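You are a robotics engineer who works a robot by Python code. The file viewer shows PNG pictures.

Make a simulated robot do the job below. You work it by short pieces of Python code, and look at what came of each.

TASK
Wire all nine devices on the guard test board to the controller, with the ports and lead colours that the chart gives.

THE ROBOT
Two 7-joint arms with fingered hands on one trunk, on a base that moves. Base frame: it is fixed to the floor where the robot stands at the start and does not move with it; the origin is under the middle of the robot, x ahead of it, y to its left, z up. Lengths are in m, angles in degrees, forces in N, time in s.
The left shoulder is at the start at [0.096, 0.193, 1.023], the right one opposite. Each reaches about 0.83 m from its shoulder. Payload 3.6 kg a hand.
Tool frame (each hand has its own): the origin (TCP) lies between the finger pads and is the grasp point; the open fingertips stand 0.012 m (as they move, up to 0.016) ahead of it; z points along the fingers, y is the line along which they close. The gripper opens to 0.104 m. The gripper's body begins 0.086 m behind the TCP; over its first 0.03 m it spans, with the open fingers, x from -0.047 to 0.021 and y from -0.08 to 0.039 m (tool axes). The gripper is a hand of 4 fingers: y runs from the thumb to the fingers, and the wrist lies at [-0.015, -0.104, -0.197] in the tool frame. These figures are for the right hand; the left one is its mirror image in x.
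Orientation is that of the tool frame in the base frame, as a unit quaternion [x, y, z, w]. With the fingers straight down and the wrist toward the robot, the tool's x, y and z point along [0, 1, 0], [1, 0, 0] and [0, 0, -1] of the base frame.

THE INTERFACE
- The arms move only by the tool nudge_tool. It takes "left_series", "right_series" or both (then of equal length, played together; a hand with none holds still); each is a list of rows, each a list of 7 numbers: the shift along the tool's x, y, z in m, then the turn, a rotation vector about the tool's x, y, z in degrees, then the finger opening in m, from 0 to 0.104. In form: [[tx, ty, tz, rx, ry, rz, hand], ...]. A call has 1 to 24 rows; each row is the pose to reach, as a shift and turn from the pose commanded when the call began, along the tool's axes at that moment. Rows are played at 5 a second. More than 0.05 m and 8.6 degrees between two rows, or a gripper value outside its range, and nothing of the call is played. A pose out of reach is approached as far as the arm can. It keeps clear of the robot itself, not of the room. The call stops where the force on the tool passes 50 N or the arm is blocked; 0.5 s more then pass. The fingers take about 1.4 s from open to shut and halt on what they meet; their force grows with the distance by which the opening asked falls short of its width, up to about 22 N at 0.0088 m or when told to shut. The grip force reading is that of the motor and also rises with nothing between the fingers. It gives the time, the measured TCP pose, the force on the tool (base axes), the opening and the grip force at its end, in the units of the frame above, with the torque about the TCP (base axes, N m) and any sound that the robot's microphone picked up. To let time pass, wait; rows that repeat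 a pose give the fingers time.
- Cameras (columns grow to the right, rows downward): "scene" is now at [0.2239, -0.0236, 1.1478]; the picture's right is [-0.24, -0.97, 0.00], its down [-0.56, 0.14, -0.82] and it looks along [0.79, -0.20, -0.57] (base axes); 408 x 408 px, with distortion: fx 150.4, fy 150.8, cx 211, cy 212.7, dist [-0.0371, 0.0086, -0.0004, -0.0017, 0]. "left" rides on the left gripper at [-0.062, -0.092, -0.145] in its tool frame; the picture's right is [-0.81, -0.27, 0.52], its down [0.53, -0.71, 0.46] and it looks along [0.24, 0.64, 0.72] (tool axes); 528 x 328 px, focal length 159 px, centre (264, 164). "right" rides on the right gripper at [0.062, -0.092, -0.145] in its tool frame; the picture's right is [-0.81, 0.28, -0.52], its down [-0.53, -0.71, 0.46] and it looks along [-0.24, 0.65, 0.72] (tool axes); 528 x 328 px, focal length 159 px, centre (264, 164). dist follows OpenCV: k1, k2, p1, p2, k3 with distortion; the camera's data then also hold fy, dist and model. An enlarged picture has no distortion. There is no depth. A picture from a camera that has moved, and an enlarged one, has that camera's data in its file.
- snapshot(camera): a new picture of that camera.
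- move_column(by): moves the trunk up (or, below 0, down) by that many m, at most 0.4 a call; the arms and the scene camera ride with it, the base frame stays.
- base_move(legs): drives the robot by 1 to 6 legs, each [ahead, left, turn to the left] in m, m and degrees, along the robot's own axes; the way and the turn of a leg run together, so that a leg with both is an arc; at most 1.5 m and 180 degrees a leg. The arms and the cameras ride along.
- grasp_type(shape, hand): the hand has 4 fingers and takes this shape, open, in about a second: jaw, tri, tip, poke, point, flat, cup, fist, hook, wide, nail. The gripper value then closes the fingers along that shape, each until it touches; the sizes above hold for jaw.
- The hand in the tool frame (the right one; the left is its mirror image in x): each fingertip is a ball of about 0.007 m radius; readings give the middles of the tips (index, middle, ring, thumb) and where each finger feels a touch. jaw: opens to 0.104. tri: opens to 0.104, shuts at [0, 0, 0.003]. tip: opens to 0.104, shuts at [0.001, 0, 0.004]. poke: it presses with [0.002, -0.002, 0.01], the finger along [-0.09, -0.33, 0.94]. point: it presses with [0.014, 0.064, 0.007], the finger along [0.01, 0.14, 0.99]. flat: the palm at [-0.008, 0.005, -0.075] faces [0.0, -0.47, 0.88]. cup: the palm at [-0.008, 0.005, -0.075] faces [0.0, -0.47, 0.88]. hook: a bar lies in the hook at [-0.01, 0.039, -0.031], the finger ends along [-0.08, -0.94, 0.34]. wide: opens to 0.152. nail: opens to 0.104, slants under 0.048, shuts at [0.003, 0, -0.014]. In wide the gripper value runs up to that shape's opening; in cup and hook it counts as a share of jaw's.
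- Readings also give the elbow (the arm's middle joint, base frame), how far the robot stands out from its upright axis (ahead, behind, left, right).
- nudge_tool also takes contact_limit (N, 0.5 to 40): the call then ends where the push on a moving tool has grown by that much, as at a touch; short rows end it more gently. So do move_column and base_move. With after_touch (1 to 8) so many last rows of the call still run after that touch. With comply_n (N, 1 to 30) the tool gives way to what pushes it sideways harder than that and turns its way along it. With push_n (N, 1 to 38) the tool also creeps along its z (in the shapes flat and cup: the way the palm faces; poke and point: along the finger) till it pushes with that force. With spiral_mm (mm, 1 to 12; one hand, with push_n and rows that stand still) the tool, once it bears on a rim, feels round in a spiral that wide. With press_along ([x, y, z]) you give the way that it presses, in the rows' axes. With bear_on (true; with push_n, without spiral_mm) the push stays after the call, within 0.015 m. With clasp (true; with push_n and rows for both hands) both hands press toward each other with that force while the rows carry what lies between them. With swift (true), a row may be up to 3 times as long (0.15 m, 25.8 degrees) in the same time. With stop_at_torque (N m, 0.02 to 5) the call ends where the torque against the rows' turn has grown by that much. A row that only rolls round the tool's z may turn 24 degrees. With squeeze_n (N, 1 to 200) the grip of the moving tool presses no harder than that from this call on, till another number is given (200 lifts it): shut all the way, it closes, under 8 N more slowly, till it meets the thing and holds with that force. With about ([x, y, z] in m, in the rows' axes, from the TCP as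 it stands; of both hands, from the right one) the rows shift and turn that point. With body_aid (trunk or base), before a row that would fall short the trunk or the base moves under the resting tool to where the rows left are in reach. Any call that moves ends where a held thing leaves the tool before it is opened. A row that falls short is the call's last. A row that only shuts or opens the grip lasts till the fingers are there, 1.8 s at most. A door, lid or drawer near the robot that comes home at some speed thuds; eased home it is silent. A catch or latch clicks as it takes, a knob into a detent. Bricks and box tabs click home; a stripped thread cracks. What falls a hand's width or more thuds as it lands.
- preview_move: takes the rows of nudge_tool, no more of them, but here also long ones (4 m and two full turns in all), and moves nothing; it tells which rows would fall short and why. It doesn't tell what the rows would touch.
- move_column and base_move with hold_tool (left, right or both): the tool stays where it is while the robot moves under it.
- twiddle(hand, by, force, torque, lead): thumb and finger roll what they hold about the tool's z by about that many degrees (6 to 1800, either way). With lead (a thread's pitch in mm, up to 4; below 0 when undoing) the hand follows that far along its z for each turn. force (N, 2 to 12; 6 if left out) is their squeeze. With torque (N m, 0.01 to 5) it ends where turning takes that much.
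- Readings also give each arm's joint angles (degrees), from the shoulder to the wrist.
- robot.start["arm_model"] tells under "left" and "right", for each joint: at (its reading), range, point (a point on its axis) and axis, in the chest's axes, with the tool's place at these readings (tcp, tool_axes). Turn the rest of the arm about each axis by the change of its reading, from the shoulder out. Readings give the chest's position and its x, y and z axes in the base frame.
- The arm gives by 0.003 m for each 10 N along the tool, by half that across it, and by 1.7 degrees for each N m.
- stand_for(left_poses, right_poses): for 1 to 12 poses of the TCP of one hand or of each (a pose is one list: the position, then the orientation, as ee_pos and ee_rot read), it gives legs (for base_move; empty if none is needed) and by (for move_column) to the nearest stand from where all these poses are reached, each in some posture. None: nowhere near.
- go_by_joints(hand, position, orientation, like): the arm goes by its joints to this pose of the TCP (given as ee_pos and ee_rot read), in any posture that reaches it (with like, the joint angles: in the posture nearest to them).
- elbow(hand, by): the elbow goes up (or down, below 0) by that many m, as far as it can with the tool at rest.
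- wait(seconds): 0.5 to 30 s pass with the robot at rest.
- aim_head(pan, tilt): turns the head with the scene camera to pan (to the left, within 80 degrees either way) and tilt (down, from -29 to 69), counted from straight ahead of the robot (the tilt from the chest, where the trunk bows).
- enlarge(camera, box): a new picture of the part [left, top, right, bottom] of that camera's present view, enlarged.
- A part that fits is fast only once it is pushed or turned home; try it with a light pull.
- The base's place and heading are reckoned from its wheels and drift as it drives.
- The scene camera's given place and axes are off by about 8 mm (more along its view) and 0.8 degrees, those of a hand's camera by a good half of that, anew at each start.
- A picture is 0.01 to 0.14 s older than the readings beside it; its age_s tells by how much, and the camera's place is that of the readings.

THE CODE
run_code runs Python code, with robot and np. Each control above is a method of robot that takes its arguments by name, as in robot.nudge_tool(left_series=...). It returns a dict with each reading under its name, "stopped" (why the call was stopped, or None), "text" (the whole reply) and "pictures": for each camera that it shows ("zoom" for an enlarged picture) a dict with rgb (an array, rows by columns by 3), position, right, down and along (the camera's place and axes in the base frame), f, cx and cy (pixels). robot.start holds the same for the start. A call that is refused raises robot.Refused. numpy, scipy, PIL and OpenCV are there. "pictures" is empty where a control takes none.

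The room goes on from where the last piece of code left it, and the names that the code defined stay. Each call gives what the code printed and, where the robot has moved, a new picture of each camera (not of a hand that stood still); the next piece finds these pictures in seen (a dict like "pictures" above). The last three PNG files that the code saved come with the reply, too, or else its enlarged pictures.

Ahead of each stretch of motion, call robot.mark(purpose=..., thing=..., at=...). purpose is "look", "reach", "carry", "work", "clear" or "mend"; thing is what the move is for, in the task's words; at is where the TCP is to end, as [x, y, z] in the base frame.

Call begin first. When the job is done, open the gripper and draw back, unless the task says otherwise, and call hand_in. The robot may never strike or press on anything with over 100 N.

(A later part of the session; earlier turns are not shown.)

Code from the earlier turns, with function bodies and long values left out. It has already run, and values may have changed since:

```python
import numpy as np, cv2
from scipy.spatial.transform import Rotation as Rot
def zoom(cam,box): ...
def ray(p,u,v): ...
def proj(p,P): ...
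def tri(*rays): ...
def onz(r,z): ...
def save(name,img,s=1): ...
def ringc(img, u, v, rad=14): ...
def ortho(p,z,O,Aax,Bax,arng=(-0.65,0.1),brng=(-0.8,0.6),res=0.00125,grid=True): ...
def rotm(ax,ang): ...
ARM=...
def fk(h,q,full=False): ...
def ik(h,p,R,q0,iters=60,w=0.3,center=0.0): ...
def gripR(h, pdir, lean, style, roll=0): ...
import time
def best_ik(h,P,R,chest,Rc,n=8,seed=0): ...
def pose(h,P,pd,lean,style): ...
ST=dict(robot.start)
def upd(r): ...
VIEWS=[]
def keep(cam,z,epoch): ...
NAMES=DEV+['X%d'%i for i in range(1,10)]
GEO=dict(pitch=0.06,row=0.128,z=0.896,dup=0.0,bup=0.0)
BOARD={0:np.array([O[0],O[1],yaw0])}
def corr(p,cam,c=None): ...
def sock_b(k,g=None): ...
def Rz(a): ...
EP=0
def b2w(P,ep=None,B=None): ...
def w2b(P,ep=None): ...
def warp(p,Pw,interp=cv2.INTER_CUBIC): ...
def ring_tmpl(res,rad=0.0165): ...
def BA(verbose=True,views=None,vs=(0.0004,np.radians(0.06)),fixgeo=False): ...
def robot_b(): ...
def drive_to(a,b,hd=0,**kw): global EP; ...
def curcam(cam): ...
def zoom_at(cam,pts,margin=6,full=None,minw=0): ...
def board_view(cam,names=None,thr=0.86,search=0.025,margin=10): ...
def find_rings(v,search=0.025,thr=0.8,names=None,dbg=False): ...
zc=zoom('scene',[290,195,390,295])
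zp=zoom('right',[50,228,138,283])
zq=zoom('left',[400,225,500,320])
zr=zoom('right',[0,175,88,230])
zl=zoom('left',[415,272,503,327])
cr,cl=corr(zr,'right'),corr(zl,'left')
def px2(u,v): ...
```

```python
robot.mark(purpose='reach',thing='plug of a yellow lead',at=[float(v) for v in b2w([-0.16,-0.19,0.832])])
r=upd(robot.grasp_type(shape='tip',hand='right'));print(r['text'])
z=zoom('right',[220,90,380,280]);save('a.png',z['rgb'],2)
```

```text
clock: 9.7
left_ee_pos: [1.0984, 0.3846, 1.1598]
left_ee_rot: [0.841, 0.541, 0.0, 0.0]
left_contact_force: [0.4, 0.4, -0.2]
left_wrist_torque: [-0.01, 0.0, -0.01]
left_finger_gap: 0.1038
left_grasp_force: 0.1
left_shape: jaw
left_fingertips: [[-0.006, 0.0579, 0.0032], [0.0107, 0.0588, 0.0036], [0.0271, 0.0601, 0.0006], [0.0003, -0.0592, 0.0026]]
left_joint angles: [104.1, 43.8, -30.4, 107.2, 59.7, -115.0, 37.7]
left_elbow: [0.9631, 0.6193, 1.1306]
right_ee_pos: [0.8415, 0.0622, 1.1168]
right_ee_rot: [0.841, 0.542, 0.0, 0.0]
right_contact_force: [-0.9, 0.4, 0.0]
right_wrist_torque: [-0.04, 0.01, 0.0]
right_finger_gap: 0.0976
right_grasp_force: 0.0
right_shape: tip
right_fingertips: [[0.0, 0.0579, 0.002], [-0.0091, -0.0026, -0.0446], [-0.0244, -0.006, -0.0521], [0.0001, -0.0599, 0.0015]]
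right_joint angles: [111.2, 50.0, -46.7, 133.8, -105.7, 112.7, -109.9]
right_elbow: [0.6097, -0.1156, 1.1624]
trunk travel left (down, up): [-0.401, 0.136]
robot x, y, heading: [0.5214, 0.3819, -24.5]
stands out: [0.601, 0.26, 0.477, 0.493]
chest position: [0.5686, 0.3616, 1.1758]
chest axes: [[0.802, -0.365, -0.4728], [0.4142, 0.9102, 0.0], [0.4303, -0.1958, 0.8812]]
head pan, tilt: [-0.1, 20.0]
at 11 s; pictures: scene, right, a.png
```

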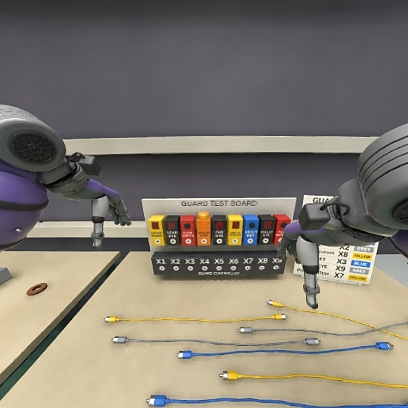

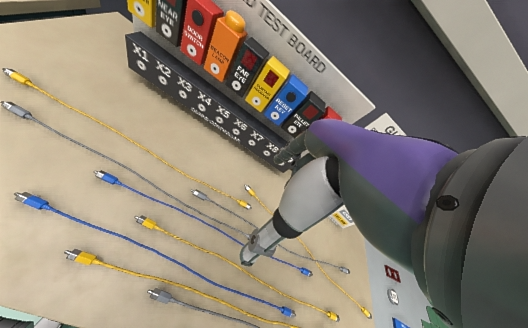

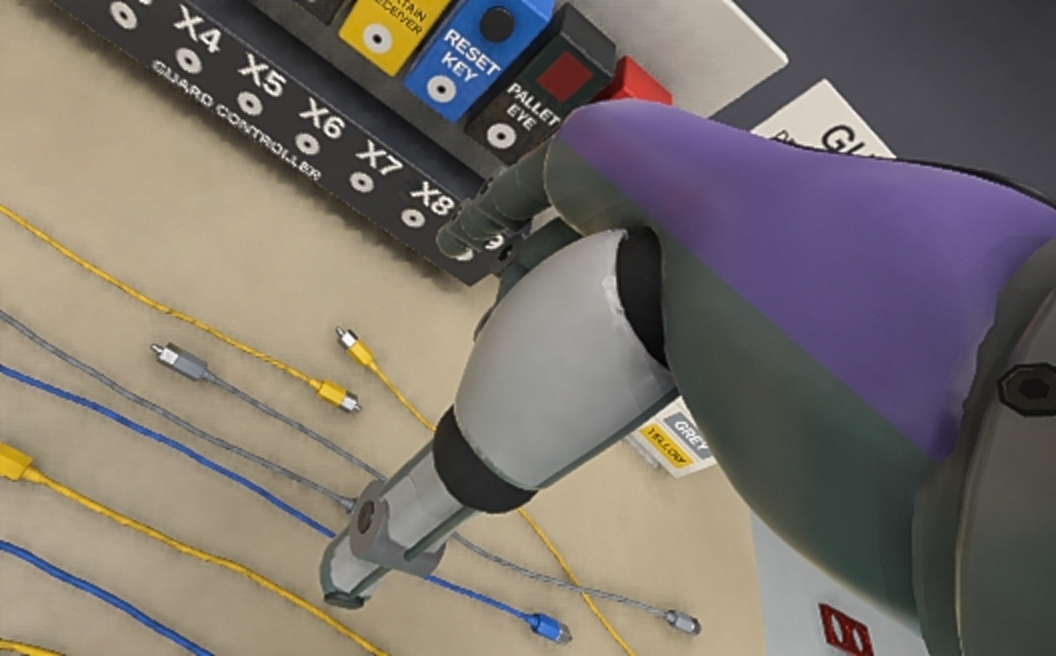

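```python
TZ=0.8315   # plug axis height on the table
def chestB():
    Rc=np.array(ST['chest axes']).T;U,_,Vt=np.linalg.svd(Rc);Rc=U@Vt
    return w2b(ST['chest position']),Rz(BOARD[EP][2]).T@Rc
def manifold(h,P,R,ch=None,n=30):
    c,Rc=ch or chestB();m=ARM[h];rs=np.random.RandomState(1);out=[]
    for i in range(n):
        q0=np.clip(np.r_[60,40,-30,90,0,0,0]+rs.randn(7)*np.array([35,25,50,20,90,60,90]),m['rng'][:,0],m['rng'][:,1])
        q,ep,er=ik(h,Rc.T@(np.array(P)-c),Rc.T@R,q0,iters=40)
        if ep<0.001 and er<0.5:
            el=c+Rc@fk(h,q,True)[2][3];out.append((round(float(min((q-m['rng'][:,0]).min(),(m['rng'][:,1]-q).min()))),np.round(q),np.round(el,2)))
    out.sort(key=lambda t:(t[1][5]>0,t[1][2]));return out
print(chestB())
for nm,P,pd in [('pick L8',[-0.16,-0.19,TZ],[0,-1,0]),('mid',[-0.15,-0.05,0.93],[1,-1,0]),('X1',[-0.023,0.24,0.898],[1,0,0]),('X6',[-0.023,-0.06,0.898],[1,0,0])]:
    print(nm)
    for o in manifold('right',P,gripR('right',pd,42,'ring'),n=24): print('  ',*o)
```

```text
(array([-0.6498,  0.0305,  1.1758]), array([[ 0.8812, -0.0045,  0.4728],
       [ 0.0039,  1.    ,  0.0021],
       [-0.4728, -0.    ,  0.8812]]))
pick L8
   0 [ 133.   16. -147.  103.   49.  -75.   92.] [-0.33 -0.23  1.22]
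   21 [ 111.   33. -115.  103.   30.  -94.   70.] [-0.36 -0.31  1.12]
   13 [  81.   35.  -75.  103.    7. -102.   44.] [-0.41 -0.32  1.01]
   12 [  77.   34.  -69.  103.    3. -103.   40.] [-0.42 -0.31  0.99]
   12 [  69.   31.  -60.  103.   -4. -103.   33.] [-0.44 -0.3   0.97]
   15 [  58.   24.  -44.  103.  -16. -100.   19.] [-0.46 -0.27  0.92]
   15 [  58.   23.  -43.  103.  -17. -100.   18.] [-0.47 -0.26  0.92]
   16 [ 56.  21. -40. 103. -19. -99.  16.] [-0.47 -0.26  0.91]
   19 [ 52.  16. -33. 103. -25. -96.   9.] [-0.49 -0.23  0.9 ]
   19 [ 51.  15. -32. 103. -27. -96.   8.] [-0.49 -0.23  0.89]
   21 [ 49.  11. -27. 103. -30. -94.   4.] [-0.5  -0.21  0.89]
   24 [ 47.   7. -23. 103. -34. -91.  -0.] [-0.51 -0.19  0.88]
   21 [ 44.  -2. -15. 103. -41. -85.  -8.] [-0.52 -0.14  0.87]
   18 [ 43.  -5. -12. 103. -43. -83. -11.] [-0.52 -0.13  0.87]
   0 [ 42. -23.   3. 103. -53. -69. -24.] [-0.54 -0.04  0.89]
   0 [ 133.   16. -147.  103. -131.   75.  -88.] [-0.33 -0.23  1.22]
   0 [  58.   23.  -44.  103.  164.  100. -161.] [-0.47 -0.27  0.92]
   3 [  53.   17.  -35.  103.  156.   97. -169.] [-0.48 -0.24  0.9 ]
mid
   15 [ 140.   24. -132.  119.   32.  -64.   62.] [-0.35 -0.27  1.26]
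   25 [ 121.   34. -109.  119.   28.  -75.   43.] [-0.36 -0.31  1.17]
   25 [100.  36. -85. 119.  21. -83.  25.] [-0.37 -0.32  1.08]
   25 [ 85.  33. -68. 119.  16. -87.  13.] [-0.39 -0.31  1.02]
   25 [ 85.  33. -68. 119.  16. -87.  13.] [-0.39 -0.31  1.02]
   25 [ 81.  32. -64. 119.  14. -88.   9.] [-0.4  -0.3   1.01]
   25 [ 77.  30. -59. 119.  12. -89.   5.] [-0.41 -0.29  0.99]
   25 [ 76.  29. -57. 119.  11. -89.   3.] [-0.41 -0.29  0.98]
   25 [ 71.  26. -52. 119.   8. -90.  -2.] [-0.42 -0.28  0.97]
   25 [ 70.  25. -51. 119.   8. -90.  -3.] [-0.42 -0.27  0.96]
   24 [ 64.  20. -43. 119.   3. -91. -11.] [-0.44 -0.25  0.94]
   24 [ 60.  16. -38. 119.   0. -91. -17.] [-0.45 -0.23  0.92]
   24 [ 58.  13. -36. 119.  -2. -91. -21.] [-0.46 -0.22  0.91]
   24 [ 54.   7. -30. 119.  -6. -91. -28.] [-0.47 -0.19  0.9 ]
   11 [ 46. -12. -16. 119. -17. -86. -50.] [-0.51 -0.09  0.89]
   5 [ 45. -18. -13. 119. -19. -84. -56.] [-0.52 -0.06  0.89]
   0 [ 43. -23. -10. 119. -21. -83. -61.] [-0.53 -0.04  0.9 ]
   0 [ 43. -23. -10. 119. -22. -82. -62.] [-0.53 -0.04  0.9 ]
   0 [ 152.   10. -147.  119. -148.   54.  -99.] [-0.36 -0.2   1.32]
X1
   3 [ 124.  -20. -144.   41.  159.   -9.  -76.] [-0.34 -0.04  1.17]
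   9 [ 116.  -14. -119.   41.  102.  -17.  -45.] [-0.33 -0.06  1.14]
   10 [ 115.  -13. -114.   41.   95.  -19.  -44.] [-0.33 -0.07  1.14]
   12 [ 109.  -11. -100.   41.   81.  -25.  -45.] [-0.34 -0.07  1.11]
   12 [109. -11. -99.  41.  80. -25. -45.] [-0.34 -0.07  1.11]
   12 [100. -11. -76.  41.  61. -34. -51.] [-0.34 -0.07  1.08]
   7 [ 91. -16. -51.  41.  42. -42. -62.] [-0.36 -0.05  1.05]
   7 [ 90. -16. -49.  41.  41. -43. -63.] [-0.36 -0.05  1.05]
   6 [ 89. -17. -44.  41.  38. -44. -65.] [-0.37 -0.05  1.04]
   2 [ 86. -21. -34.  41.  30. -47. -70.] [-0.38 -0.04  1.04]
   1 [ 85. -22. -29.  41.  26. -48. -72.] [-0.38 -0.03  1.03]
   0 [ 85. -23. -27.  41.  25. -48. -74.] [-0.38 -0.03  1.03]
   0 [ 85. -23. -27.  41.  25. -48. -74.] [-0.38 -0.03  1.03]
   0 [ 125.  -21. -147.   41.  -10.    8.   95.] [-0.35 -0.03  1.17]
   0 [ 125.  -21. -147.   41.  -10.    8.   95.] [-0.35 -0.03  1.17]
   8 [ 118.  -15. -124.   41.  -71.   15.  133.] [-0.34 -0.06  1.15]
   9 [  93.  -14.  -56.   41. -134.   41.  121.] [-0.36 -0.06  1.05]
   8 [  92.  -15.  -55.   41. -135.   41.  120.] [-0.36 -0.06  1.05]
   7 [  90.  -16.  -49.   41. -139.   43.  117.] [-0.36 -0.05  1.05]
X6
   2 [ 135.   25. -145.   79. -133.  -11. -170.] [-0.35 -0.28  1.23]
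   0 [ 132.   28. -137.   79. -164.   -8. -145.] [-0.35 -0.29  1.21]
   2 [ 129.   31. -130.   79.  162.   -8. -115.] [-0.35 -0.3   1.2 ]
   56 [106.  38. -91.  79.  94. -27. -71.] [-0.37 -0.33  1.11]
   58 [ 88.  35. -62.  79.  78. -42. -73.] [-0.39 -0.32  1.04]
   53 [ 80.  30. -46.  79.  69. -51. -76.] [-0.4  -0.3   1.01]
   51 [ 78.  28. -42.  79.  67. -54. -78.] [-0.4  -0.29  1.  ]
   49 [ 76.  26. -38.  79.  65. -56. -79.] [-0.4  -0.28  0.99]
   48 [ 75.  25. -36.  79.  64. -58. -80.] [-0.4  -0.28  0.99]
   48 [ 75.  25. -35.  79.  63. -58. -80.] [-0.4  -0.28  0.99]
   42 [ 71.  19. -25.  79.  57. -64. -84.] [-0.41 -0.25  0.97]
   0 [ 136.   23. -147.   79.   54.   12.    5.] [-0.35 -0.27  1.23]
   10 [ 132.   28. -137.   79.   15.    8.   36.] [-0.35 -0.29  1.21]
   20 [ 127.   32. -127.   79.  -32.    9.   76.] [-0.35 -0.31  1.19]
   29 [ 122.   35. -118.   79.  -56.   13.   96.] [-0.36 -0.32  1.17]
   40 [ 116.   37. -107.   79.  -73.   19.  105.] [-0.37 -0.33  1.15]
   54 [107.  38. -93.  79. -85.  26. 109.] [-0.37 -0.33  1.11]
   55 [107.  38. -92.  79. -85.  26. 109.] [-0.37 -0.33  1.11]
   55 [  84.   32.  -53.   79. -107.   47.  105.] [-0.39 -0.31  1.02]
   53 [  80.   30.  -47.   79. -110.   51.  104.] [-0.4  -0.3   1.01]
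   51 [  78.   28.  -42.   79. -113.   54.  102.] [-0.4  -0.29  1.  ]
at 11 s; pictures: none, as the robot has not moved
```

```python
from scipy.optimize import minimize
from scipy.ndimage import map_coordinates
PD=dict(R=0.0085,m=0.012,L=0.032,L2=0.034,pin=0.0105,pr=0.0027,boot=0.044)
def plug_edges(F,Rp,cpos,D=None):
    # F front-face centre, Rp columns: along the pin, across the flats, ridge. Returns segments (n,2,3) and weights
    D=D or PD;c=Rp.T@(cpos-F);R=D['R']
    an=np.radians(30+60*np.arange(6));V=np.stack([np.zeros(6),R*np.cos(an),R*np.sin(an)],1)
    nf=np.radians(60+60*np.arange(6));N=np.stack([np.zeros(6),np.cos(nf),np.sin(nf)],1)
    vis=(N@c)>R*0.866;U=np.array([1.,0,0]);S=[];W=[]
    for i in range(6):
        a,b=vis[i-1],vis[i]
        if a!=b: S+=[(V[i],V[i]-U*D['m']),(V[i]-U*D['m'],V[i]-U*(D['m']+D['L'])/2),(V[i]-U*(D['m']+D['L'])/2,V[i]-U*D['L'])];W+=[1,1,1]
        elif a: S.append((V[i],V[i]-U*D['m']));W.append(0.3)
        j=(i+1)%6
        if vis[i] or c[0]>0: S.append((V[i],V[j]));W.append(0.7 if vis[i]!=(c[0]>0) else 0.3)
        if vis[i]: S.append((V[i]-U*D['m'],V[j]-U*D['m']));W.append(1)
        if vis[i]!=(c[0]<-D['L2']):
            k=1.0 if not vis[i] else 0.9;uu=D['L'] if not vis[i] else (D['L']+D['L2'])/2
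            S.append((V[i]*k-U*uu,V[j]*k-U*uu));W.append(0.3)
    s=np.cross(U,c);s/=np.linalg.norm(s);sl=abs(c[0])/np.hypot(c[1],c[2])
    for sg in(-1,1):
        u0=min(0.006,0.007*sl) if c[0]<0 else 0
        S.append((U*u0+sg*s*D['pr'],U*(D['pin']-0.003)+sg*s*D['pr']));W.append(0.35 if u0<0.005 else 0)
        u0=min(0.008,0.006*sl) if c[0]>0 else 0
        S.append((-U*(D['L2']+u0)+sg*s*(0.0042-0.12*u0),-U*D['boot']+sg*s*0.003));W.append(0.8 if u0<0.007 else 0.1)
    return F+np.array(S)@Rp.T,np.array(W,float)
def prep(p,sig):
    lab=cv2.cvtColor(p['rgb'],cv2.COLOR_RGB2LAB).astype(np.float32)*np.array([0.6,1.3,1.3],np.float32)
    g=cv2.GaussianBlur(lab,(0,0),sig)
    return np.concatenate([cv2.Sobel(g,cv2.CV_32F,1,0,ksize=3),cv2.Sobel(g,cv2.CV_32F,0,1,ksize=3)],2)*sig/8
TT=np.linspace(0.12,0.88,6)
def bil(G,uv):
    H,W=G.shape[:2];x=np.clip(uv[...,0],0,W-1.001);y=np.clip(uv[...,1],0,H-1.001);i=y.astype(int);j=x.astype(int);fy=(y-i)[...,None];fx=(x-j)[...,None]
    return (G[i,j]*(1-fx)+G[i,j+1]*fx)*(1-fy)+(G[i+1,j]*(1-fx)+G[i+1,j+1]*fx)*fy
def escore(p,G,F,Rp,D=None):
    S,W=plug_edges(F,Rp,p['position'],D);uv=proj(p,S.reshape(-1,3)).reshape(-1,2,2)
    d=uv[:,1]-uv[:,0];n=np.stack([-d[:,1],d[:,0]],1)/(np.linalg.norm(d,axis=1)[:,None]+1e-9)
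    pts=uv[:,:1]+TT[None,:,None]*d[:,None];g=bil(G,pts)
    e=np.linalg.norm(g[...,:3]*n[:,None,:1]+g[...,3:]*n[:,None,1:],axis=2)
    e=e/(e+12)
    if 'occ' in p: e=e*(1-bil(p['occ'][...,None],pts)[...,0])
    return (W*e.mean(1)).sum()/12
def overlay(p,F,Rp,s=2,crop=0.045,D=None,size=420,extra=None):
    c=proj(p,F-Rp[:,0]*0.016)[0];k=crop*p['f']/((F-p['position'])@p['along']);s=size/(2*k)
    M=np.array([[s,0,size/2-s*c[0]],[0,s,size/2-s*c[1]]]);im=cv2.warpAffine(p['rgb'],M,(size,size),flags=cv2.INTER_CUBIC)
    S,W=plug_edges(F,Rp,p['position'],D);uv=proj(p,S.reshape(-1,3)).reshape(-1,2,2)*s+M[:,2]
    for a,b in uv: cv2.line(im,tuple(np.int32(a*16)),tuple(np.int32(b*16)),(255,0,60),1,cv2.LINE_AA,4)
    t=proj(p,F+Rp[:,0]*PD['pin'])[0]*s+M[:,2];cv2.circle(im,tuple(np.int32(t*16)),32,(0,255,0),1,cv2.LINE_AA,4)
    for P in (extra if extra is not None else []):
        t=proj(p,P)[0]*s+M[:,2];cv2.circle(im,tuple(np.int32(t*16)),40,(0,255,255),1,cv2.LINE_AA,4)
    return im
def tabpose(x):
    return b2w([x[0],x[1],x[3] if len(x)>3 else TZ]),Rz(BOARD[EP][2]+np.radians(x[2]))
def mmpx(p,F): return p['f']/((F-p['position'])@p['along'])*0.001
def fit_table(ps,x0,rng=0.008,yr=12,freez=False):
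    x=np.array(x0[:3],float);F=tabpose(x)[0]
    Gs=[prep(p,max(1,1.3*mmpx(p,F))) for p in ps]
    sc=lambda x,Gs:sum(escore(p,G,*tabpose(x)) for p,G in zip(ps,Gs))/len(ps)
    g=np.arange(-rng,rng+1e-6,0.002)
    c=sorted([(-sc(x+[i,j,k],Gs),i,j,k) for i in g for j in g for k in np.arange(-yr,yr+1,6)])[:4]
    G2=[prep(p,max(0.8,0.45*mmpx(p,F))) for p in ps];best=None
    for _,i,j,k in c:
        y=x+[i,j,k]
        if freez: y=np.r_[y,TZ]
        st=np.array([0.001,0.001,2,0.001])[:len(y)]
        for GG in (Gs,G2):
            o=minimize(lambda t:-sc(y+t*st,GG),np.zeros(len(y)),method='Nelder-Mead',options=dict(initial_simplex=np.r_[np.zeros((1,len(y))),np.eye(len(y))*0.7],xatol=0.03,fatol=1e-4));y=y+o.x*st
        if best is None or o.fun<best[0]: best=(o.fun,y)
    return best[1],-best[0]
t=time.time()
x,s=fit_table([cr,cl],[-0.35,0.166,90],rng=0.002,yr=0,freez=True);print(x,s,time.time()-t)
G2=[prep(p,1.0) for p in (cr,cl)]
def f(t):
    D=dict(PD);D.update(R=PD['R']+t[4]*1e-3,m=PD['m']+t[5]*1e-3,L=PD['L']+t[6]*1e-3,L2=PD['L2']+t[6]*1e-3,pr=PD['pr']+t[7]*1e-3)
    return -sum(escore(p,G,*tabpose(x+t[:4]*[1e-3,1e-3,2,1e-3]),D) for p,G in zip((cr,cl),G2))
o=minimize(f,np.zeros(8),method='Nelder-Mead',options=dict(initial_simplex=np.r_[np.zeros((1,8)),np.eye(8)*0.3],maxfev=1500));print(o.x,o.fun)
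save('a.png',np.hstack([overlay(p,*tabpose(x),crop=0.035,size=600) for p in (cr,cl)]))
```

```text
[-0.3496  0.1664 89.1872  0.8317] 0.645357066586144 1.9172642230987549
[-0.029  -0.0474  0.0545  0.0692 -0.0911 -0.1394  0.3529 -0.0131] -1.1826303055316059
at 11 s; pictures: a.png
```

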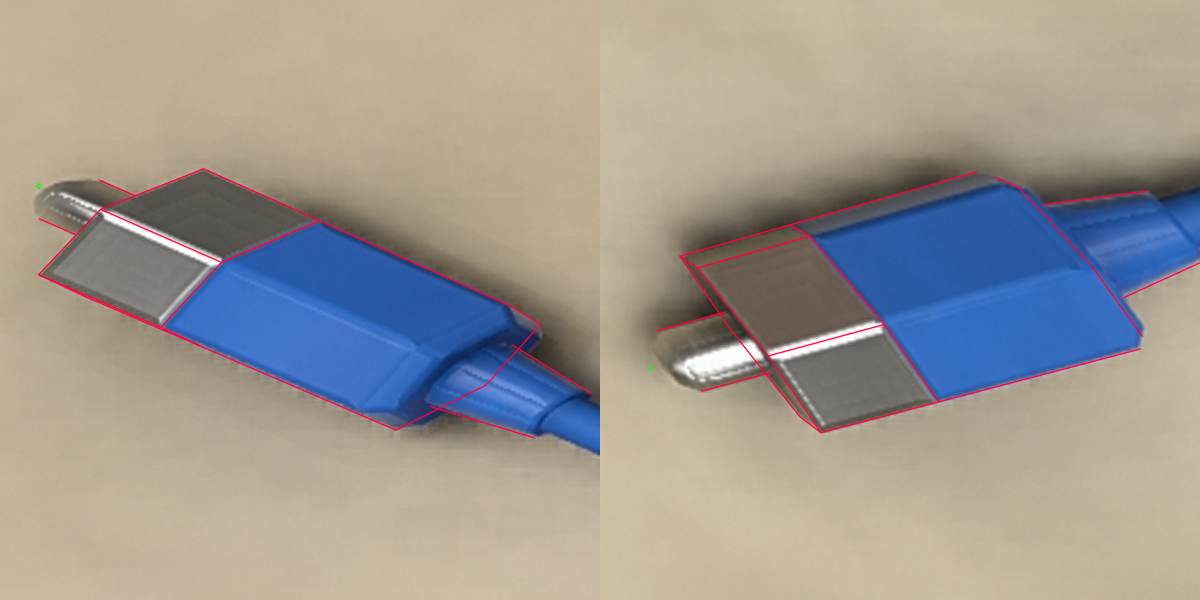

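```python
PD.update(R=0.0084,pin=0.010);TZ=0.8317
FULL={c:curcam(c) for c in ('scene','left','right')}
ims=[]
for c in ('right','scene'):
    ims.append(ortho(corr(FULL[c],c),TZ,b2w([0,0,0]),*Rz(BOARD[EP][2]).T[:2],arng=(-0.47,0.0),brng=(-0.8,0.45),res=0.001))
save('a.png',np.vstack(ims))
```

```text
at 14 s; pictures: a.png
```

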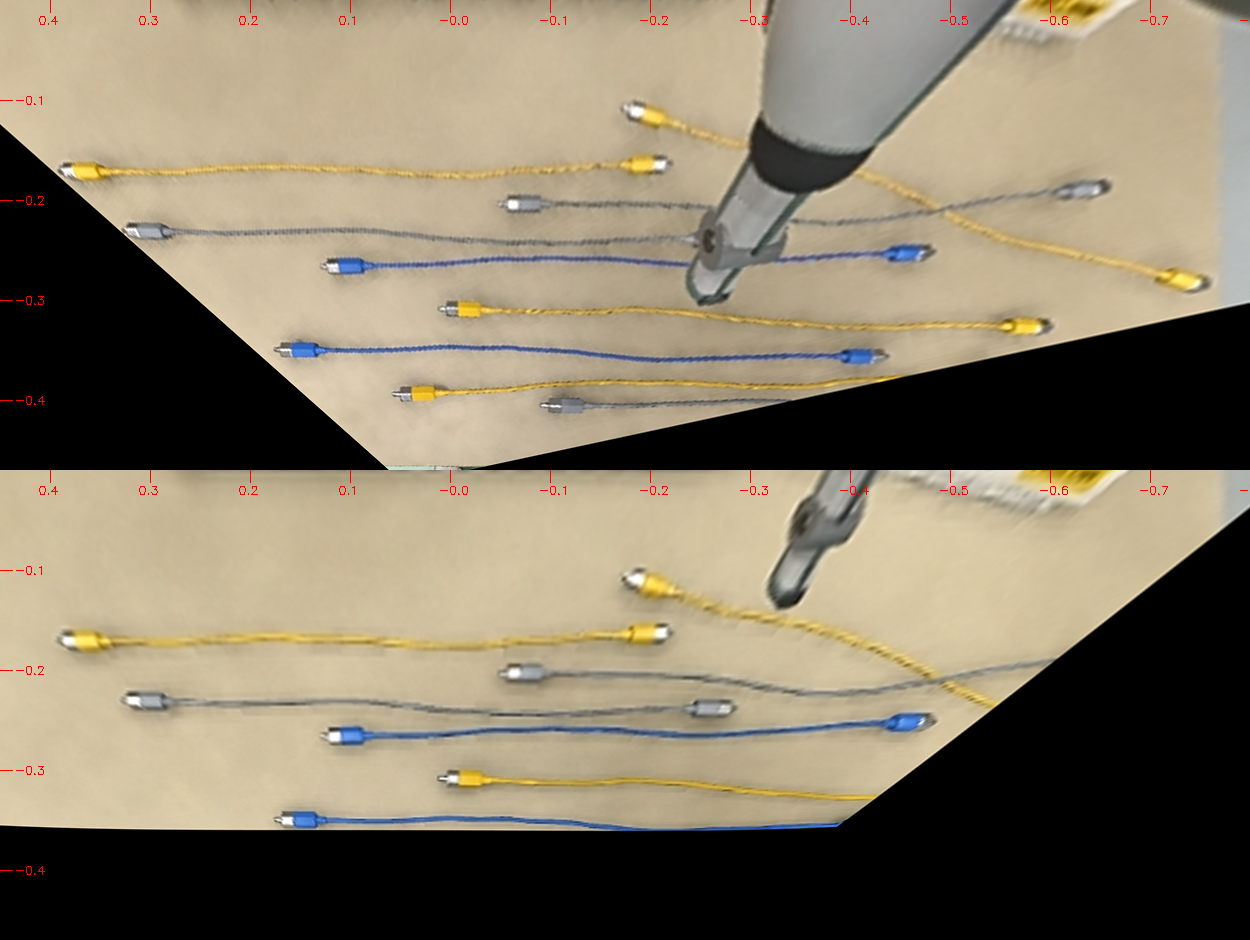

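```python
PL={'L9l':[-0.108,-0.183,75],'L9r':[-0.283,-0.748,-102],'L8l':[-0.171,0.382,90],'L8r':[-0.163,-0.214,-89],'L7l':[-0.204,-0.059,90],'L7r':[-0.187,-0.650,-82],
'L6l':[-0.231,0.319,90],'L6r':[-0.238,-0.277,-88],'L5l':[-0.266,0.120,90],'L5r':[-0.252,-0.474,-87],'L4l':[-0.309,0.002,90],'L4r':[-0.326,-0.592,-90],
'L3l':[-0.3496,0.1664,89],'L3r':[-0.355,-0.428,-90],'L2l':[-0.393,0.048,90],'L2r':[-0.372,-0.545,-87],'L1l':[-0.405,-0.099,90],'L1r':[-0.405,-0.695,-88]}
def plug_pic(cam,F,Rp,full=None):
    z=zoom_at(cam,[F+Rp[:,0]*0.012,F-Rp[:,0]*0.05],margin=14,full=full)
    return None if z is None else corr(z,cam)
def locate(k,cams,full=None,rng=0.004,yr=6,freez=False,store=True):
    F,Rp=tabpose(PL[k]);ps=[plug_pic(c,F,Rp,(full or {}).get(c)) for c in cams];ps=[p for p in ps if p is not None]
    x,s=fit_table(ps,PL[k],rng=rng,yr=yr,freez=freez)
    print(k,np.round(x,4),'score %.2f'%s,'moved',np.round((x[:2]-PL[k][:2])*1e3,1))
    if store: PL[k]=list(x[:3])
    return [overlay(p,*tabpose(x),size=280,crop=0.036) for p in ps],x
def sheet(ims,n=4):
    ims=list(ims)
    while len(ims)%n: ims.append(np.zeros_like(ims[0]))
    return np.vstack([np.hstack(ims[i:i+n]) for i in range(0,len(ims),n)])
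ims=[]
for k,c in [('L8r',['right','scene']),('L9l',['right','scene']),('L7l',['right','scene']),('L6l',['left','scene']),('L5l',['right','left']),('L5r',['right','scene']),('L4l',['right','scene']),('L6r',['scene']),('L8l',['scene'])]:
    ims+=locate(k,c,FULL,freez=len(c)>1)[0]
save('a.png',sheet(ims))
```

```text
L8r [ -0.1641  -0.2151 -89.3538   0.8306] score 0.60 moved [-1.1 -1.1]
L9l [-0.1092 -0.1821 72.7107  0.8301] score 0.60 moved [-1.2  0.9]
L7l [-0.2039 -0.058  90.6337  0.8312] score 0.41 moved [0.1 1. ]
L6l [-0.2311  0.3185 89.199   0.8311] score 0.42 moved [-0.1 -0.5]
L5l [-0.2664  0.1198 91.2413  0.8315] score 0.61 moved [-0.4 -0.2]
L5r [ -0.2531  -0.4747 -88.386    0.833 ] score 0.57 moved [-1.1 -0.7]
L4l [-0.3085  0.0024 88.2031  0.8307] score 0.65 moved [0.5 0.4]
L6r [ -0.2396  -0.2778 -91.0564] score 0.34 moved [-1.6 -0.8]
L8l [-0.1723  0.3812 90.7581] score 0.61 moved [-1.3 -0.8]
at 35 s; pictures: a.png
```

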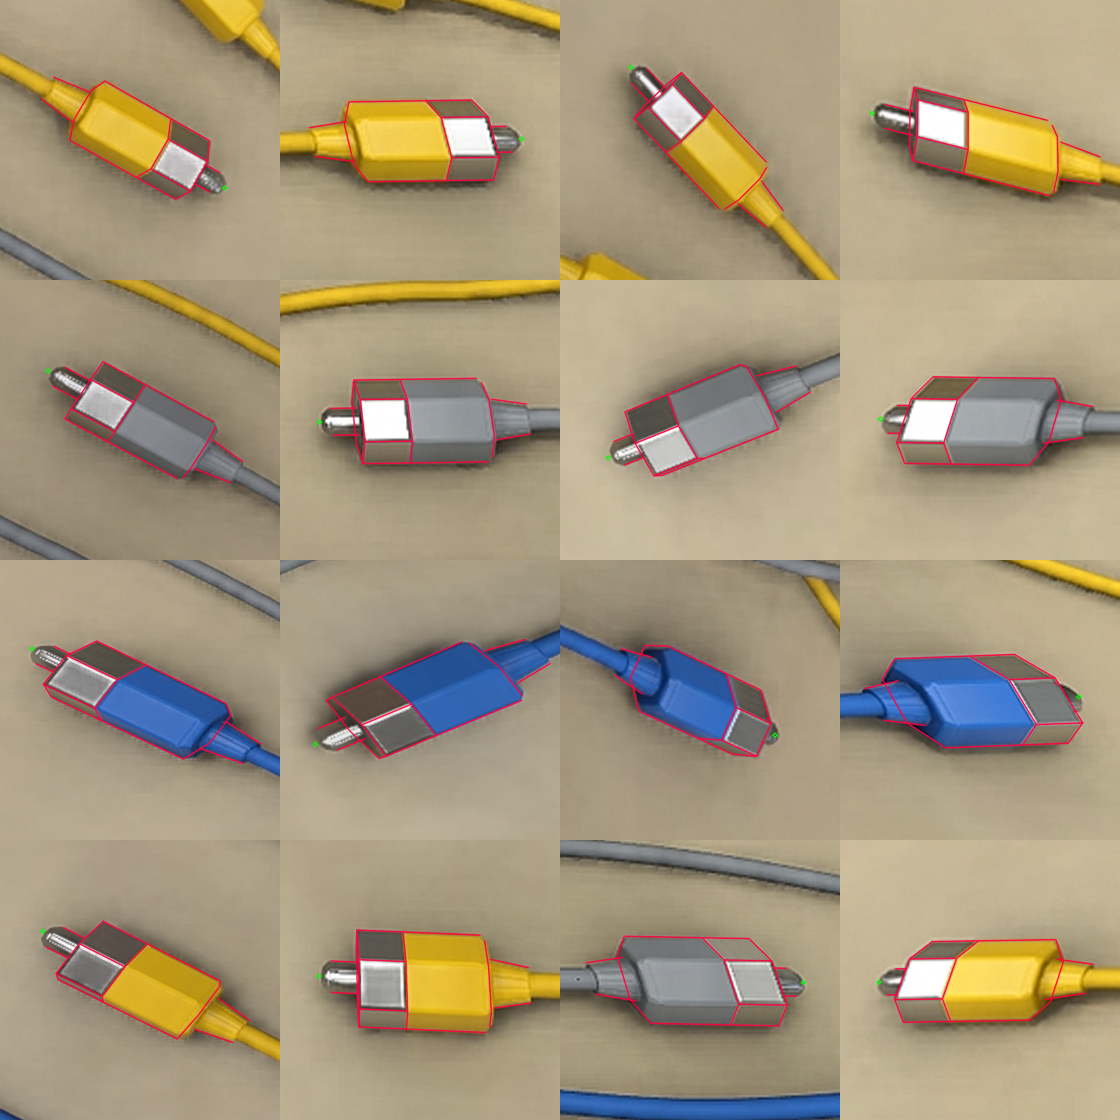

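```python
LEAN=42;GU=0.023;GUP=0.0012
GT={'right':np.array([0.0005,0,0.004]),'left':np.array([-0.0005,0,0.004])}
def tcpW(h): return np.array(ST[h+'_ee_pos'],float),Rot.from_quat(ST[h+'_ee_rot']).as_matrix()
def tcpB(h):
    p,R=tcpW(h);return w2b(p),Rz(BOARD[EP][2]).T@R
def pick_pose(h,k,style='ring',lean=None):
    a,b,y=PL[k];d=np.array([np.cos(np.radians(y)),np.sin(np.radians(y)),0])
    R=gripR(h,d,lean or LEAN,style);G=np.array([a,b,TZ+GUP])-d*GU
    return G-R@GT[h],R
def hand_pts(h):
    s=1 if h=='right' else -1
    # centre (tool frame) and radius
    return np.array([[0,0.02,0.004,0.008],[0,-0.02,0.004,0.008],[-0.028*s,0.02,-0.035,0.01],[0,0.03,-0.075,0.022],[-0.03*s,0.02,-0.085,0.02],[0,-0.06,-0.085,0.022],[-0.015*s,-0.04,-0.12,0.035],[0.062*s,-0.097,-0.155,0.03],[-0.015*s,-0.104,-0.197,0.055]])
def clear(h,p,R):
    H=hand_pts(h);P=p+H[:,:3]@R.T
    return (P[2:,2]-H[2:,3]).min()-0.824,-(P[2:,0]+H[2:,3]).max()
def sim_joints(h,q1,n=12):
    c,Rc=chestB();q0=np.array(ST[h+'_joint angles'])
    for t in np.linspace(0,1,n):
        p,R,pts,_=fk(h,q0+(q1-q0)*t,True);p=c+Rc@p;print(round(t,2),np.round(p,3),'elbow',np.round(c+Rc@pts[3],2),'wrist',np.round(c+Rc@pts[5],2),np.round(clear(h,p,Rc@R),3))
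def ikB(h,P,R,q0,**kw):
    c,Rc=chestB();return ik(h,Rc.T@(np.array(P)-c),Rc.T@R,q0,**kw)
Pg,Rg=pick_pose('right','L8r')
Ppre=Pg+[-0.03,0,0.12]
for q0 in ([90,35,-80,105,10,-100,45],[110,35,-100,105,20,-100,60]):
    q1,ep,er=ikB('right',Ppre,Rg,q0);print(np.round(q1),ep,er);sim_joints('right',q1)
print(tcpB('left')[0])
```

```text
[ 105.   42.  -85.  121.   29. -115.   51.] 1.694965113883617e-07 1.5099243653049812e-05
0.0 [-0.278 -0.128  1.116] elbow [-0.41 -0.39  1.16] wrist [-0.38 -0.14  1.31] [0.317 0.226]
0.09 [-0.307 -0.033  1.111] elbow [-0.41 -0.38  1.16] wrist [-0.37 -0.13  1.3 ] [0.293 0.24 ]
0.18 [-0.347  0.043  1.14 ] elbow [-0.41 -0.38  1.15] wrist [-0.36 -0.13  1.29] [0.298 0.266]
0.27 [-0.371  0.092  1.199] elbow [-0.4  -0.38  1.15] wrist [-0.35 -0.12  1.27] [0.325 0.29 ]
0.36 [-0.357  0.111  1.266] elbow [-0.4  -0.37  1.14] wrist [-0.34 -0.11  1.25] [0.355 0.252]
0.45 [-0.302  0.104  1.313] elbow [-0.4  -0.37  1.14] wrist [-0.33 -0.1   1.23] [0.355 0.219]
0.55 [-0.223  0.076  1.319] elbow [-0.39 -0.36  1.13] wrist [-0.32 -0.1   1.22] [0.337 0.205]
0.64 [-0.146  0.035  1.275] elbow [-0.39 -0.36  1.13] wrist [-0.31 -0.09  1.2 ] [0.294 0.182]
0.73 [-0.096 -0.017  1.193] elbow [-0.39 -0.36  1.12] wrist [-0.31 -0.08  1.18] [0.251 0.118]
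0.82 [-0.089 -0.075  1.096] elbow [-0.39 -0.35  1.12] wrist [-0.3  -0.08  1.16] [0.222 0.091]
0.91 [-0.126 -0.134  1.01 ] elbow [-0.39 -0.35  1.11] wrist [-0.3  -0.07  1.13] [0.199 0.109]
1.0 [-0.194 -0.19   0.956] elbow [-0.38 -0.35  1.11] wrist [-0.3  -0.07  1.11] [0.166 0.143]
[ 113.   42.  -94.  121.   35. -111.   57.] 9.924732201146545e-10 1.4996526199514928e-07
0.0 [-0.278 -0.128  1.116] elbow [-0.41 -0.39  1.16] wrist [-0.38 -0.14  1.31] [0.317 0.226]
0.09 [-0.309 -0.034  1.109] elbow [-0.41 -0.38  1.16] wrist [-0.37 -0.13  1.3 ] [0.292 0.242]
0.18 [-0.351  0.042  1.136] elbow [-0.41 -0.38  1.16] wrist [-0.36 -0.12  1.29] [0.294 0.269]
0.27 [-0.376  0.093  1.191] elbow [-0.4  -0.38  1.15] wrist [-0.35 -0.11  1.27] [0.319 0.291]
0.36 [-0.362  0.116  1.254] elbow [-0.4  -0.37  1.15] wrist [-0.34 -0.11  1.25] [0.347 0.251]
0.45 [-0.308  0.115  1.298] elbow [-0.4  -0.37  1.15] wrist [-0.33 -0.1   1.23] [0.356 0.22 ]
0.55 [-0.229  0.094  1.3  ] elbow [-0.39 -0.36  1.15] wrist [-0.32 -0.09  1.22] [0.337 0.209]
0.64 [-0.152  0.056  1.256] elbow [-0.39 -0.36  1.15] wrist [-0.31 -0.09  1.2 ] [0.287 0.188]
0.73 [-0.102  0.004  1.176] elbow [-0.39 -0.36  1.15] wrist [-0.31 -0.08  1.18] [0.247 0.124]
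0.82 [-0.094 -0.058  1.083] elbow [-0.38 -0.35  1.14] wrist [-0.31 -0.08  1.16] [0.221 0.094]
0.91 [-0.129 -0.125  1.003] elbow [-0.38 -0.35  1.14] wrist [-0.3  -0.07  1.13] [0.199 0.111]
1.0 [-0.194 -0.19   0.956] elbow [-0.38 -0.35  1.14] wrist [-0.3  -0.07  1.11] [0.166 0.143]
[-0.1782  0.2729  1.1598]
at 35 s; pictures: none, as the robot has not moved
```

```python
def L3(v): return [round(float(x),4) for x in v]
def mark(p,thing,Pb): robot.mark(purpose=p,thing=thing,at=L3(b2w(Pb)))
def show(h):
    p,R=tcpB(h)
    print(h,'tcpB',p,'q',ST[h+'_joint angles'],'F_B',np.round(Rz(BOARD[EP][2]).T@np.array(ST[h+'_contact_force']),1),'gap',ST[h+'_finger_gap'],'grip',ST[h+'_grasp_force'],'stopped',ST['stopped'])
def gojoints(h,P,R,like):
    return upd(robot.go_by_joints(hand=h,position=L3(b2w(P)),orientation=[float(v) for v in Rot.from_matrix(Rz(BOARD[EP][2])@R).as_quat()],like=[float(v) for v in like]))
Ppre=Pg+[0,0,0.08]
q1,ep,er=ikB('right',Ppre,Rg,[105,35,-105,110,28,-100,62]);print(np.round(q1),ep,er)
mark('reach','right plug of the yellow lead for X1',Pg)
try:
    r=gojoints('right',Ppre,Rg,q1);print(r['text']);show('right')
except robot.Refused as e: print('refused',e)
```

```text
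[ 112.   39. -101.  112.   32. -103.   59.] 2.2085710887387537e-07 2.7786147674914335e-05
clock: 40.7
left_ee_pos: [1.0985, 0.3846, 1.1597]
left_ee_rot: [0.841, 0.541, 0.0, 0.0]
left_contact_force: [-0.3, 0.4, -0.3]
left_wrist_torque: [-0.03, -0.03, 0.0]
left_finger_gap: 0.1038
left_grasp_force: 0.1
left_shape: jaw
left_fingertips: [[-0.006, 0.0579, 0.0032], [0.0107, 0.0588, 0.0036], [0.0271, 0.0601, 0.0006], [0.0003, -0.0592, 0.0026]]
left_joint angles: [104.1, 43.8, -30.4, 107.2, 59.7, -115.1, 37.7]
left_elbow: [0.965, 0.617, 1.1358]
right_ee_pos: [0.9178, -0.0418, 0.9156]
right_ee_rot: [0.783, 0.508, -0.301, 0.197]
right_contact_force: [1.9, -0.1, 0.0]
right_wrist_torque: [0.02, -0.02, -0.01]
right_finger_gap: 0.0975
right_grasp_force: 0.0
right_shape: tip
right_fingertips: [[0.0, 0.0579, 0.002], [-0.0089, -0.0028, -0.0465], [-0.026, -0.0069, -0.0554], [0.0002, -0.0597, 0.0014]]
right_joint angles: [114.2, 38.6, -103.0, 112.2, 33.3, -102.2, 60.2]
right_elbow: [0.6704, -0.0876, 1.1406]
trunk travel left (down, up): [-0.401, 0.136]
robot x, y, heading: [0.5214, 0.3819, -24.5]
stands out: [0.604, 0.26, 0.477, 0.432]
chest position: [0.5687, 0.3617, 1.1756]
chest axes: [[0.8019, -0.365, -0.473], [0.4142, 0.9102, -0.0001], [0.4306, -0.1959, 0.881]]
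head pan, tilt: [-0.1, 20.0]
right tcpB [-0.1639 -0.1899  0.9156] q [114.2, 38.6, -103.0, 112.2, 33.3, -102.2, 60.2] F_B [1.8 0.7 0. ] gap 0.0975 grip 0.0 stopped None
at 41 s; pictures: scene, right
```

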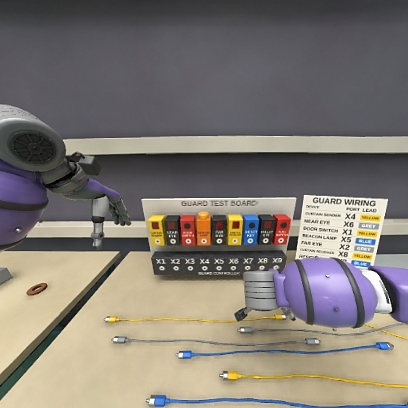

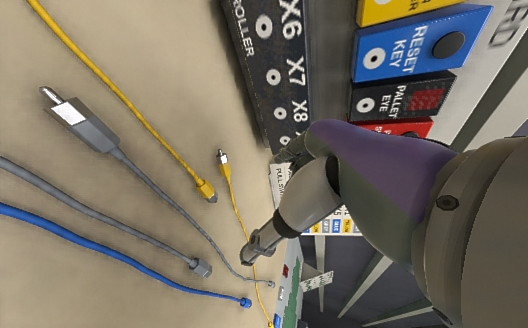

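```python
board_view('right',names=['X6','X7','X8','X9','CR','RK','PE'],search=0.012,margin=20);board_view('scene',search=0.012)
BA()
ims=[]
for k in ('L8r','L7l','L9l','L6r'):
    ims+=locate(k,['right'],store=False,freez=True)[0]
    ims+=locate(k,['right'],store=False)[0]
save('a.png',sheet(ims))
```

```text
right f 339.7 {'X7': 0.97, 'X8': 0.97, 'RK': 0.97, 'PE': 0.97} mean off [ 0.   0.9 -0.7]
scene f 414.8 {'CS': 0.97, 'NE': 0.94, 'DS': 0.96, 'BL': 0.97, 'FE': 0.94, 'CR': 0.97, 'RK': 0.96, 'PE': 0.94, 'PS': 0.96, 'X1': 0.95, 'X2': 0.96, 'X3': 0.96, 'X4': 0.95, 'X5': 0.96, 'X6': 0.95, 'X7': 0.95, 'X8': 0.92, 'X9': 0.91} mean off [ 0.  -0.1 -0.3]
scene [ 3.7 -4.7 -3.6] [-0.27 -0.17  0.51] sd [1.4 1.5 1.8] [0.09 0.14 0.08]
left [ 0.5  0.1 -0. ] [ 0.19 -0.29  0.52] sd [1.8 1.5 1.6] [0.12 0.08 0.12]
right [-3.5  1.4  4.7] [-0.1  -0.04 -0.58] sd [1.4 1.7 1.4] [0.1  0.11 0.12]
{'pitch': 0.0598, 'row': 0.1295, 'z': 0.8965, 'dup': -0.0001, 'bup': -0.0} sd [0.15 0.34 1.15 0.21 0.1 ]
board 0 [1.1503 0.0646] -24.83 sd [2.9 2.3]
board 1 [1.1457 0.0625] -24.75 sd [2.2 1.3]
  scene 0 18 rms px 0.02 [-0.  0.  0.] [-0.02  0.   -0.  ]
  left 0 18 rms px 0.05 [ 0.2 -0.1 -0.3] [0.06 0.05 0.03]
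  right 0 15 rms px 0.03 [0. 0. 0.] [-0.01  0.03  0.01]
  scene 1 17 rms px 0.02 [ 0.  0. -0.] [-0.  0.  0.]
  left 1 16 rms px 0.05 [0.1 0.1 0.2] [-0.03 -0.04  0.05]
  right 1 15 rms px 0.08 [-0.1  0.1 -0.2] [ 0.   -0.   -0.01]
  right 1 4 rms px 0.12 [ 0.1 -0.1  0.2] [-0.01  0.02 -0.02]
  scene 1 18 rms px 0.02 [ 0. -0.  0.] [ 0.   -0.    0.01]
L8r [ -0.1634  -0.216  -89.5882   0.8283] score 0.58 moved [ 0.7 -0.9]
L8r [ -0.1654  -0.2123 -89.362 ] score 0.56 moved [-1.3  2.8]
L7l [-0.1928 -0.0601 88.7556  0.8058] score 0.41 moved [11.1 -2.1]
L7l [-0.2002 -0.0578 85.0134] score 0.34 moved [3.6 0.2]
L9l [-0.1092 -0.1816 72.5668  0.8291] score 0.65 moved [-0.   0.5]
L9l [-0.1118 -0.1791 72.5546] score 0.65 moved [-2.5  2.9]
L6r [ -0.2385  -0.2792 -90.4309   0.8287] score 0.41 moved [ 1.1 -1.4]
L6r [ -0.2388  -0.2746 -90.3179] score 0.38 moved [0.7 3.2]
at 63 s; pictures: a.png
```

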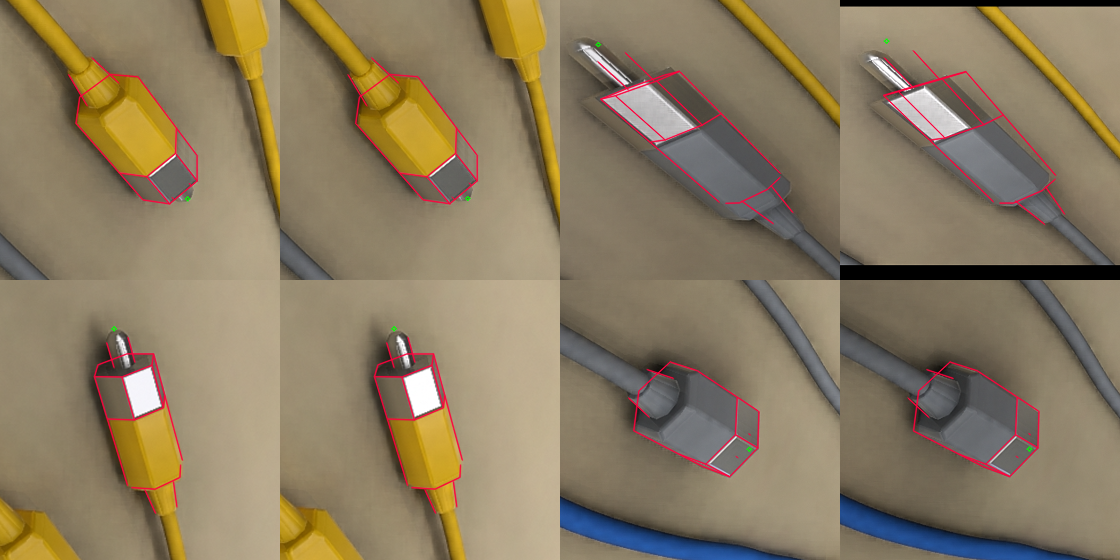

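```python
from scipy.spatial.transform import Slerp
from scipy.interpolate import CubicSpline, PchipInterpolator
TZ=0.8292
OPEN={'right':0.104,'left':0.104}
def rel_row(h,P,R,op,ref=None):
    p0,R0=ref or tcpB(h)
    return [float(v) for v in np.r_[R0.T@(np.array(P)-p0),np.degrees(Rot.from_matrix(R0.T@R).as_rotvec()),np.clip(op,0,0.104)]]
def path(h,wps,n=None,vmax=0.03,wmax=7.0,ease=True):
    # wps: list of (P,R,opening) in bench axes; smooth path from the present pose
    p0,R0=tcpB(h);Ps=[p0]+[np.array(w[0],float) for w in wps];Rs=[R0]+[w[1] for w in wps]
    Os=[OPEN[h]]
    for w in wps: Os.append(Os[-1] if len(w)<3 or w[2] is None else w[2])
    rr=Rot.from_matrix(np.array(Rs))
    seg=[max(np.linalg.norm(Ps[i+1]-Ps[i])/vmax,np.degrees((rr[i].inv()*rr[i+1]).magnitude())/wmax,abs(Os[i+1]-Os[i])/0.02,0.3) for i in range(len(wps))]
    T=np.r_[0,np.cumsum(seg)];tot=T[-1];T=T/tot
    N=n or int(min(24,max(2,np.ceil(tot+(1.5 if ease else 0)))))
    u=np.arange(1,N+1)/N
    if ease and N>3:
        v=np.minimum(1,np.minimum((np.arange(N)+0.7)/2.0,(N-1-np.arange(N)+0.5)/2.5));u=np.cumsum(v)/v.sum()
    u=np.clip(u,0,1)
    Pi=PchipInterpolator(T,np.array(Ps))(u) if len(wps)>1 else p0+u[:,None]*(Ps[1]-p0)
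    Ri=Slerp(T,rr)(u).as_matrix();Oi=np.interp(u,T,Os)
    return [rel_row(h,Pi[i],Ri[i],Oi[i],(p0,R0)) for i in range(N)]
def play(rows,**kw):
    a={h+'_series':v for h,v in rows.items()}
    r=upd(robot.nudge_tool(**a,**kw))
    for h,v in rows.items(): OPEN[h]=v[-1][6];show(h)
    return r
def preview(rows):
    r=robot.preview_move(**{h+'_series':v for h,v in rows.items()});return r['text']
x=locate('L8r',['right'])[1]
Pg,Rg=pick_pose('right','L8r');print(Pg)
rows={'right':path('right',[(Pg+[0,0,0.03],Rg,0.034),(Pg+[0,0,0.009],Rg,0.032)],vmax=0.018)}
print(len(rows['right']),preview(rows))
r=play(rows);print(r['right_fingertips'])
z=zoom('right',[205,160,315,235]);pz=corr(z,'right')
p,R=tcpW('right');tips=p+np.array(r['right_fingertips'])[[0,3]]@R.T
save('a.png',overlay(pz,*tabpose(PL['L8r']),size=700,extra=tips))
```

```text
L8r [ -0.1639  -0.2151 -89.48  ] score 0.58 moved [ 0.2 -0. ]
[-0.1641 -0.1898  0.8337]
7 every row is in reach
right fingertips at the last pose, as now bent (base frame): [[0.969, -0.066, 0.842], [0.924, -0.017, 0.884], [0.918, -0.021, 0.901], [0.861, -0.017, 0.842]]
right tcpB [-0.1647 -0.1908  0.8424] q [106.8, 36.0, -107.0, 106.0, 26.8, -97.1, 65.2] F_B [-1.5 -0.9  0.5] gap 0.0323 grip 0.1 stopped None
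[[0.0015, 0.0184, 0.003], [-0.0095, -0.0035, -0.0481], [-0.0252, -0.0071, -0.0564], [-0.0003, -0.0219, 0.0018]]
at 69 s; pictures: scene, right, a.png
```

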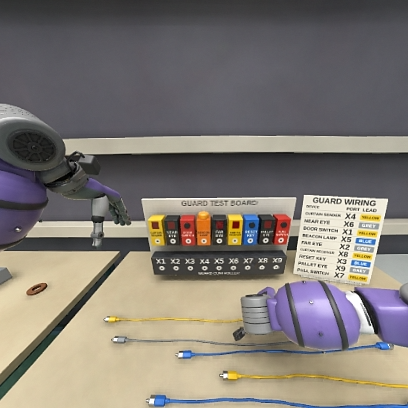

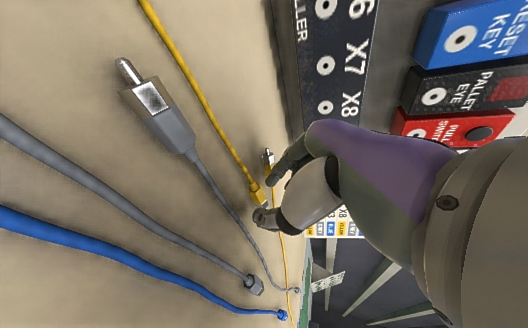

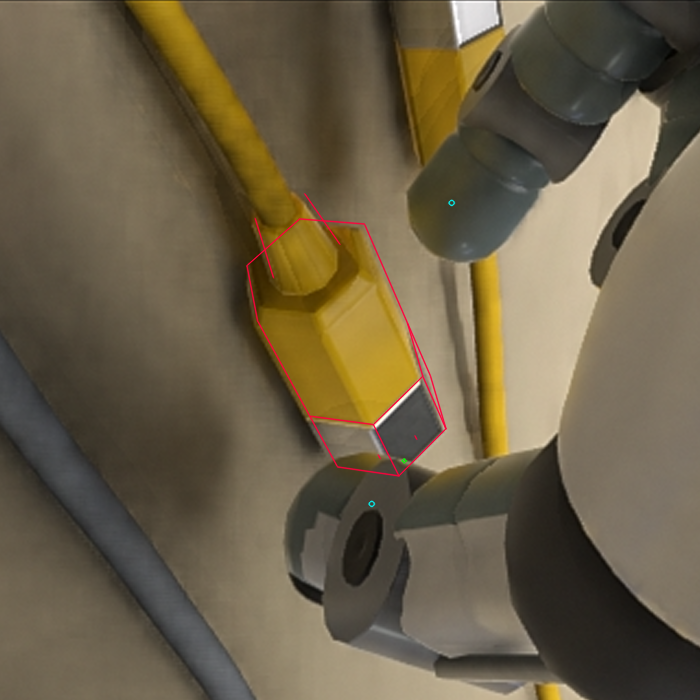

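```python
v=board_view('right',names=['X6','X7','X8','X9','CR','RK','PE'],search=0.012,margin=20)
GT['right']=np.array([0.0006,-0.001,0.003])
Pg,Rg=pick_pose('right','L8r');p0,_=tcpB('right');print(Pg)
zs=np.r_[p0[2]-0.002,p0[2]-0.004,np.arange(p0[2]-0.0055,Pg[2]-0.006,-0.001)]
rows={'right':[rel_row('right',[Pg[0],Pg[1],z],Rg,0.032) for z in zs]}
r=play(rows,contact_limit=3);print(r['text'])
p,R=tcpB('right');print(p+np.array(r['right_fingertips'])[[0,3]]@R.T)
```

```text
right f 297.9 {'X7': 0.97, 'X8': 0.98, 'RK': 0.97, 'PE': 0.96} mean off [ 0.  -0.7 -0.9]
[-0.1631 -0.1906  0.833 ]
right tcpB [-0.163  -0.1899  0.8316] q [105.5, 35.1, -107.4, 104.4, 25.7, -96.7, 65.5] F_B [0.5 0.7 1.8] gap 0.0321 grip 0.1 stopped stopped in row 12 (right hand): the force on the tool changed by as much as was asked; the commanded pose now lies on the row's line, as far along as the tool got
clock: 71.8
left_ee_pos: [1.0984, 0.3848, 1.1598]
left_ee_rot: [0.841, 0.541, 0.0, 0.0]
left_contact_force: [-0.3, 0.2, -0.3]
left_wrist_torque: [0.0, 0.01, 0.01]
left_finger_gap: 0.1038
left_grasp_force: 0.1
left_shape: jaw
left_fingertips: [[-0.006, 0.0579, 0.0032], [0.0107, 0.0588, 0.0036], [0.0271, 0.0601, 0.0006], [0.0003, -0.0592, 0.0026]]
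left_joint angles: [104.3, 43.7, -30.4, 107.2, 59.8, -115.2, 37.7]
left_elbow: [0.965, 0.617, 1.1358]
right_ee_pos: [0.9182, -0.0417, 0.8316]
right_ee_rot: [0.784, 0.506, -0.302, 0.195]
right_contact_force: [0.7, 0.4, 1.8]
right_wrist_torque: [0.04, 0.02, -0.02]
right_finger_gap: 0.0321
right_grasp_force: 0.1
right_shape: tip
right_fingertips: [[-0.0002, 0.0234, 0.004], [-0.0095, -0.0038, -0.0471], [-0.0252, -0.0071, -0.0564], [-0.001, -0.0232, 0.0032]]
right_touch: [-, -, -, [0.003, -0.0284, 0.0121]]
right_joint angles: [105.5, 35.1, -107.4, 104.4, 25.7, -96.7, 65.5]
right_elbow: [0.6777, -0.0724, 1.0977]
right joints allow a turn about the tool's z of: [110.0, -160.0]
trunk travel left (down, up): [-0.4, 0.137]
robot x, y, heading: [0.5214, 0.3819, -24.5]
stands out: [0.601, 0.26, 0.477, 0.419]
chest position: [0.5694, 0.3604, 1.1757]
chest axes: [[0.8015, -0.3648, -0.4739], [0.4142, 0.9102, -0.0001], [0.4313, -0.1962, 0.8806]]
head pan, tilt: [-0.1, 20.0]
stopped in row 12 (right hand): the force on the tool changed by as much as was asked; the commanded pose now lies on the row's line, as far along as the tool got
[[-0.1396 -0.1926  0.8288]
 [-0.1862 -0.193   0.8299]]
at 72 s; pictures: scene, right, 092_zoom.png
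```

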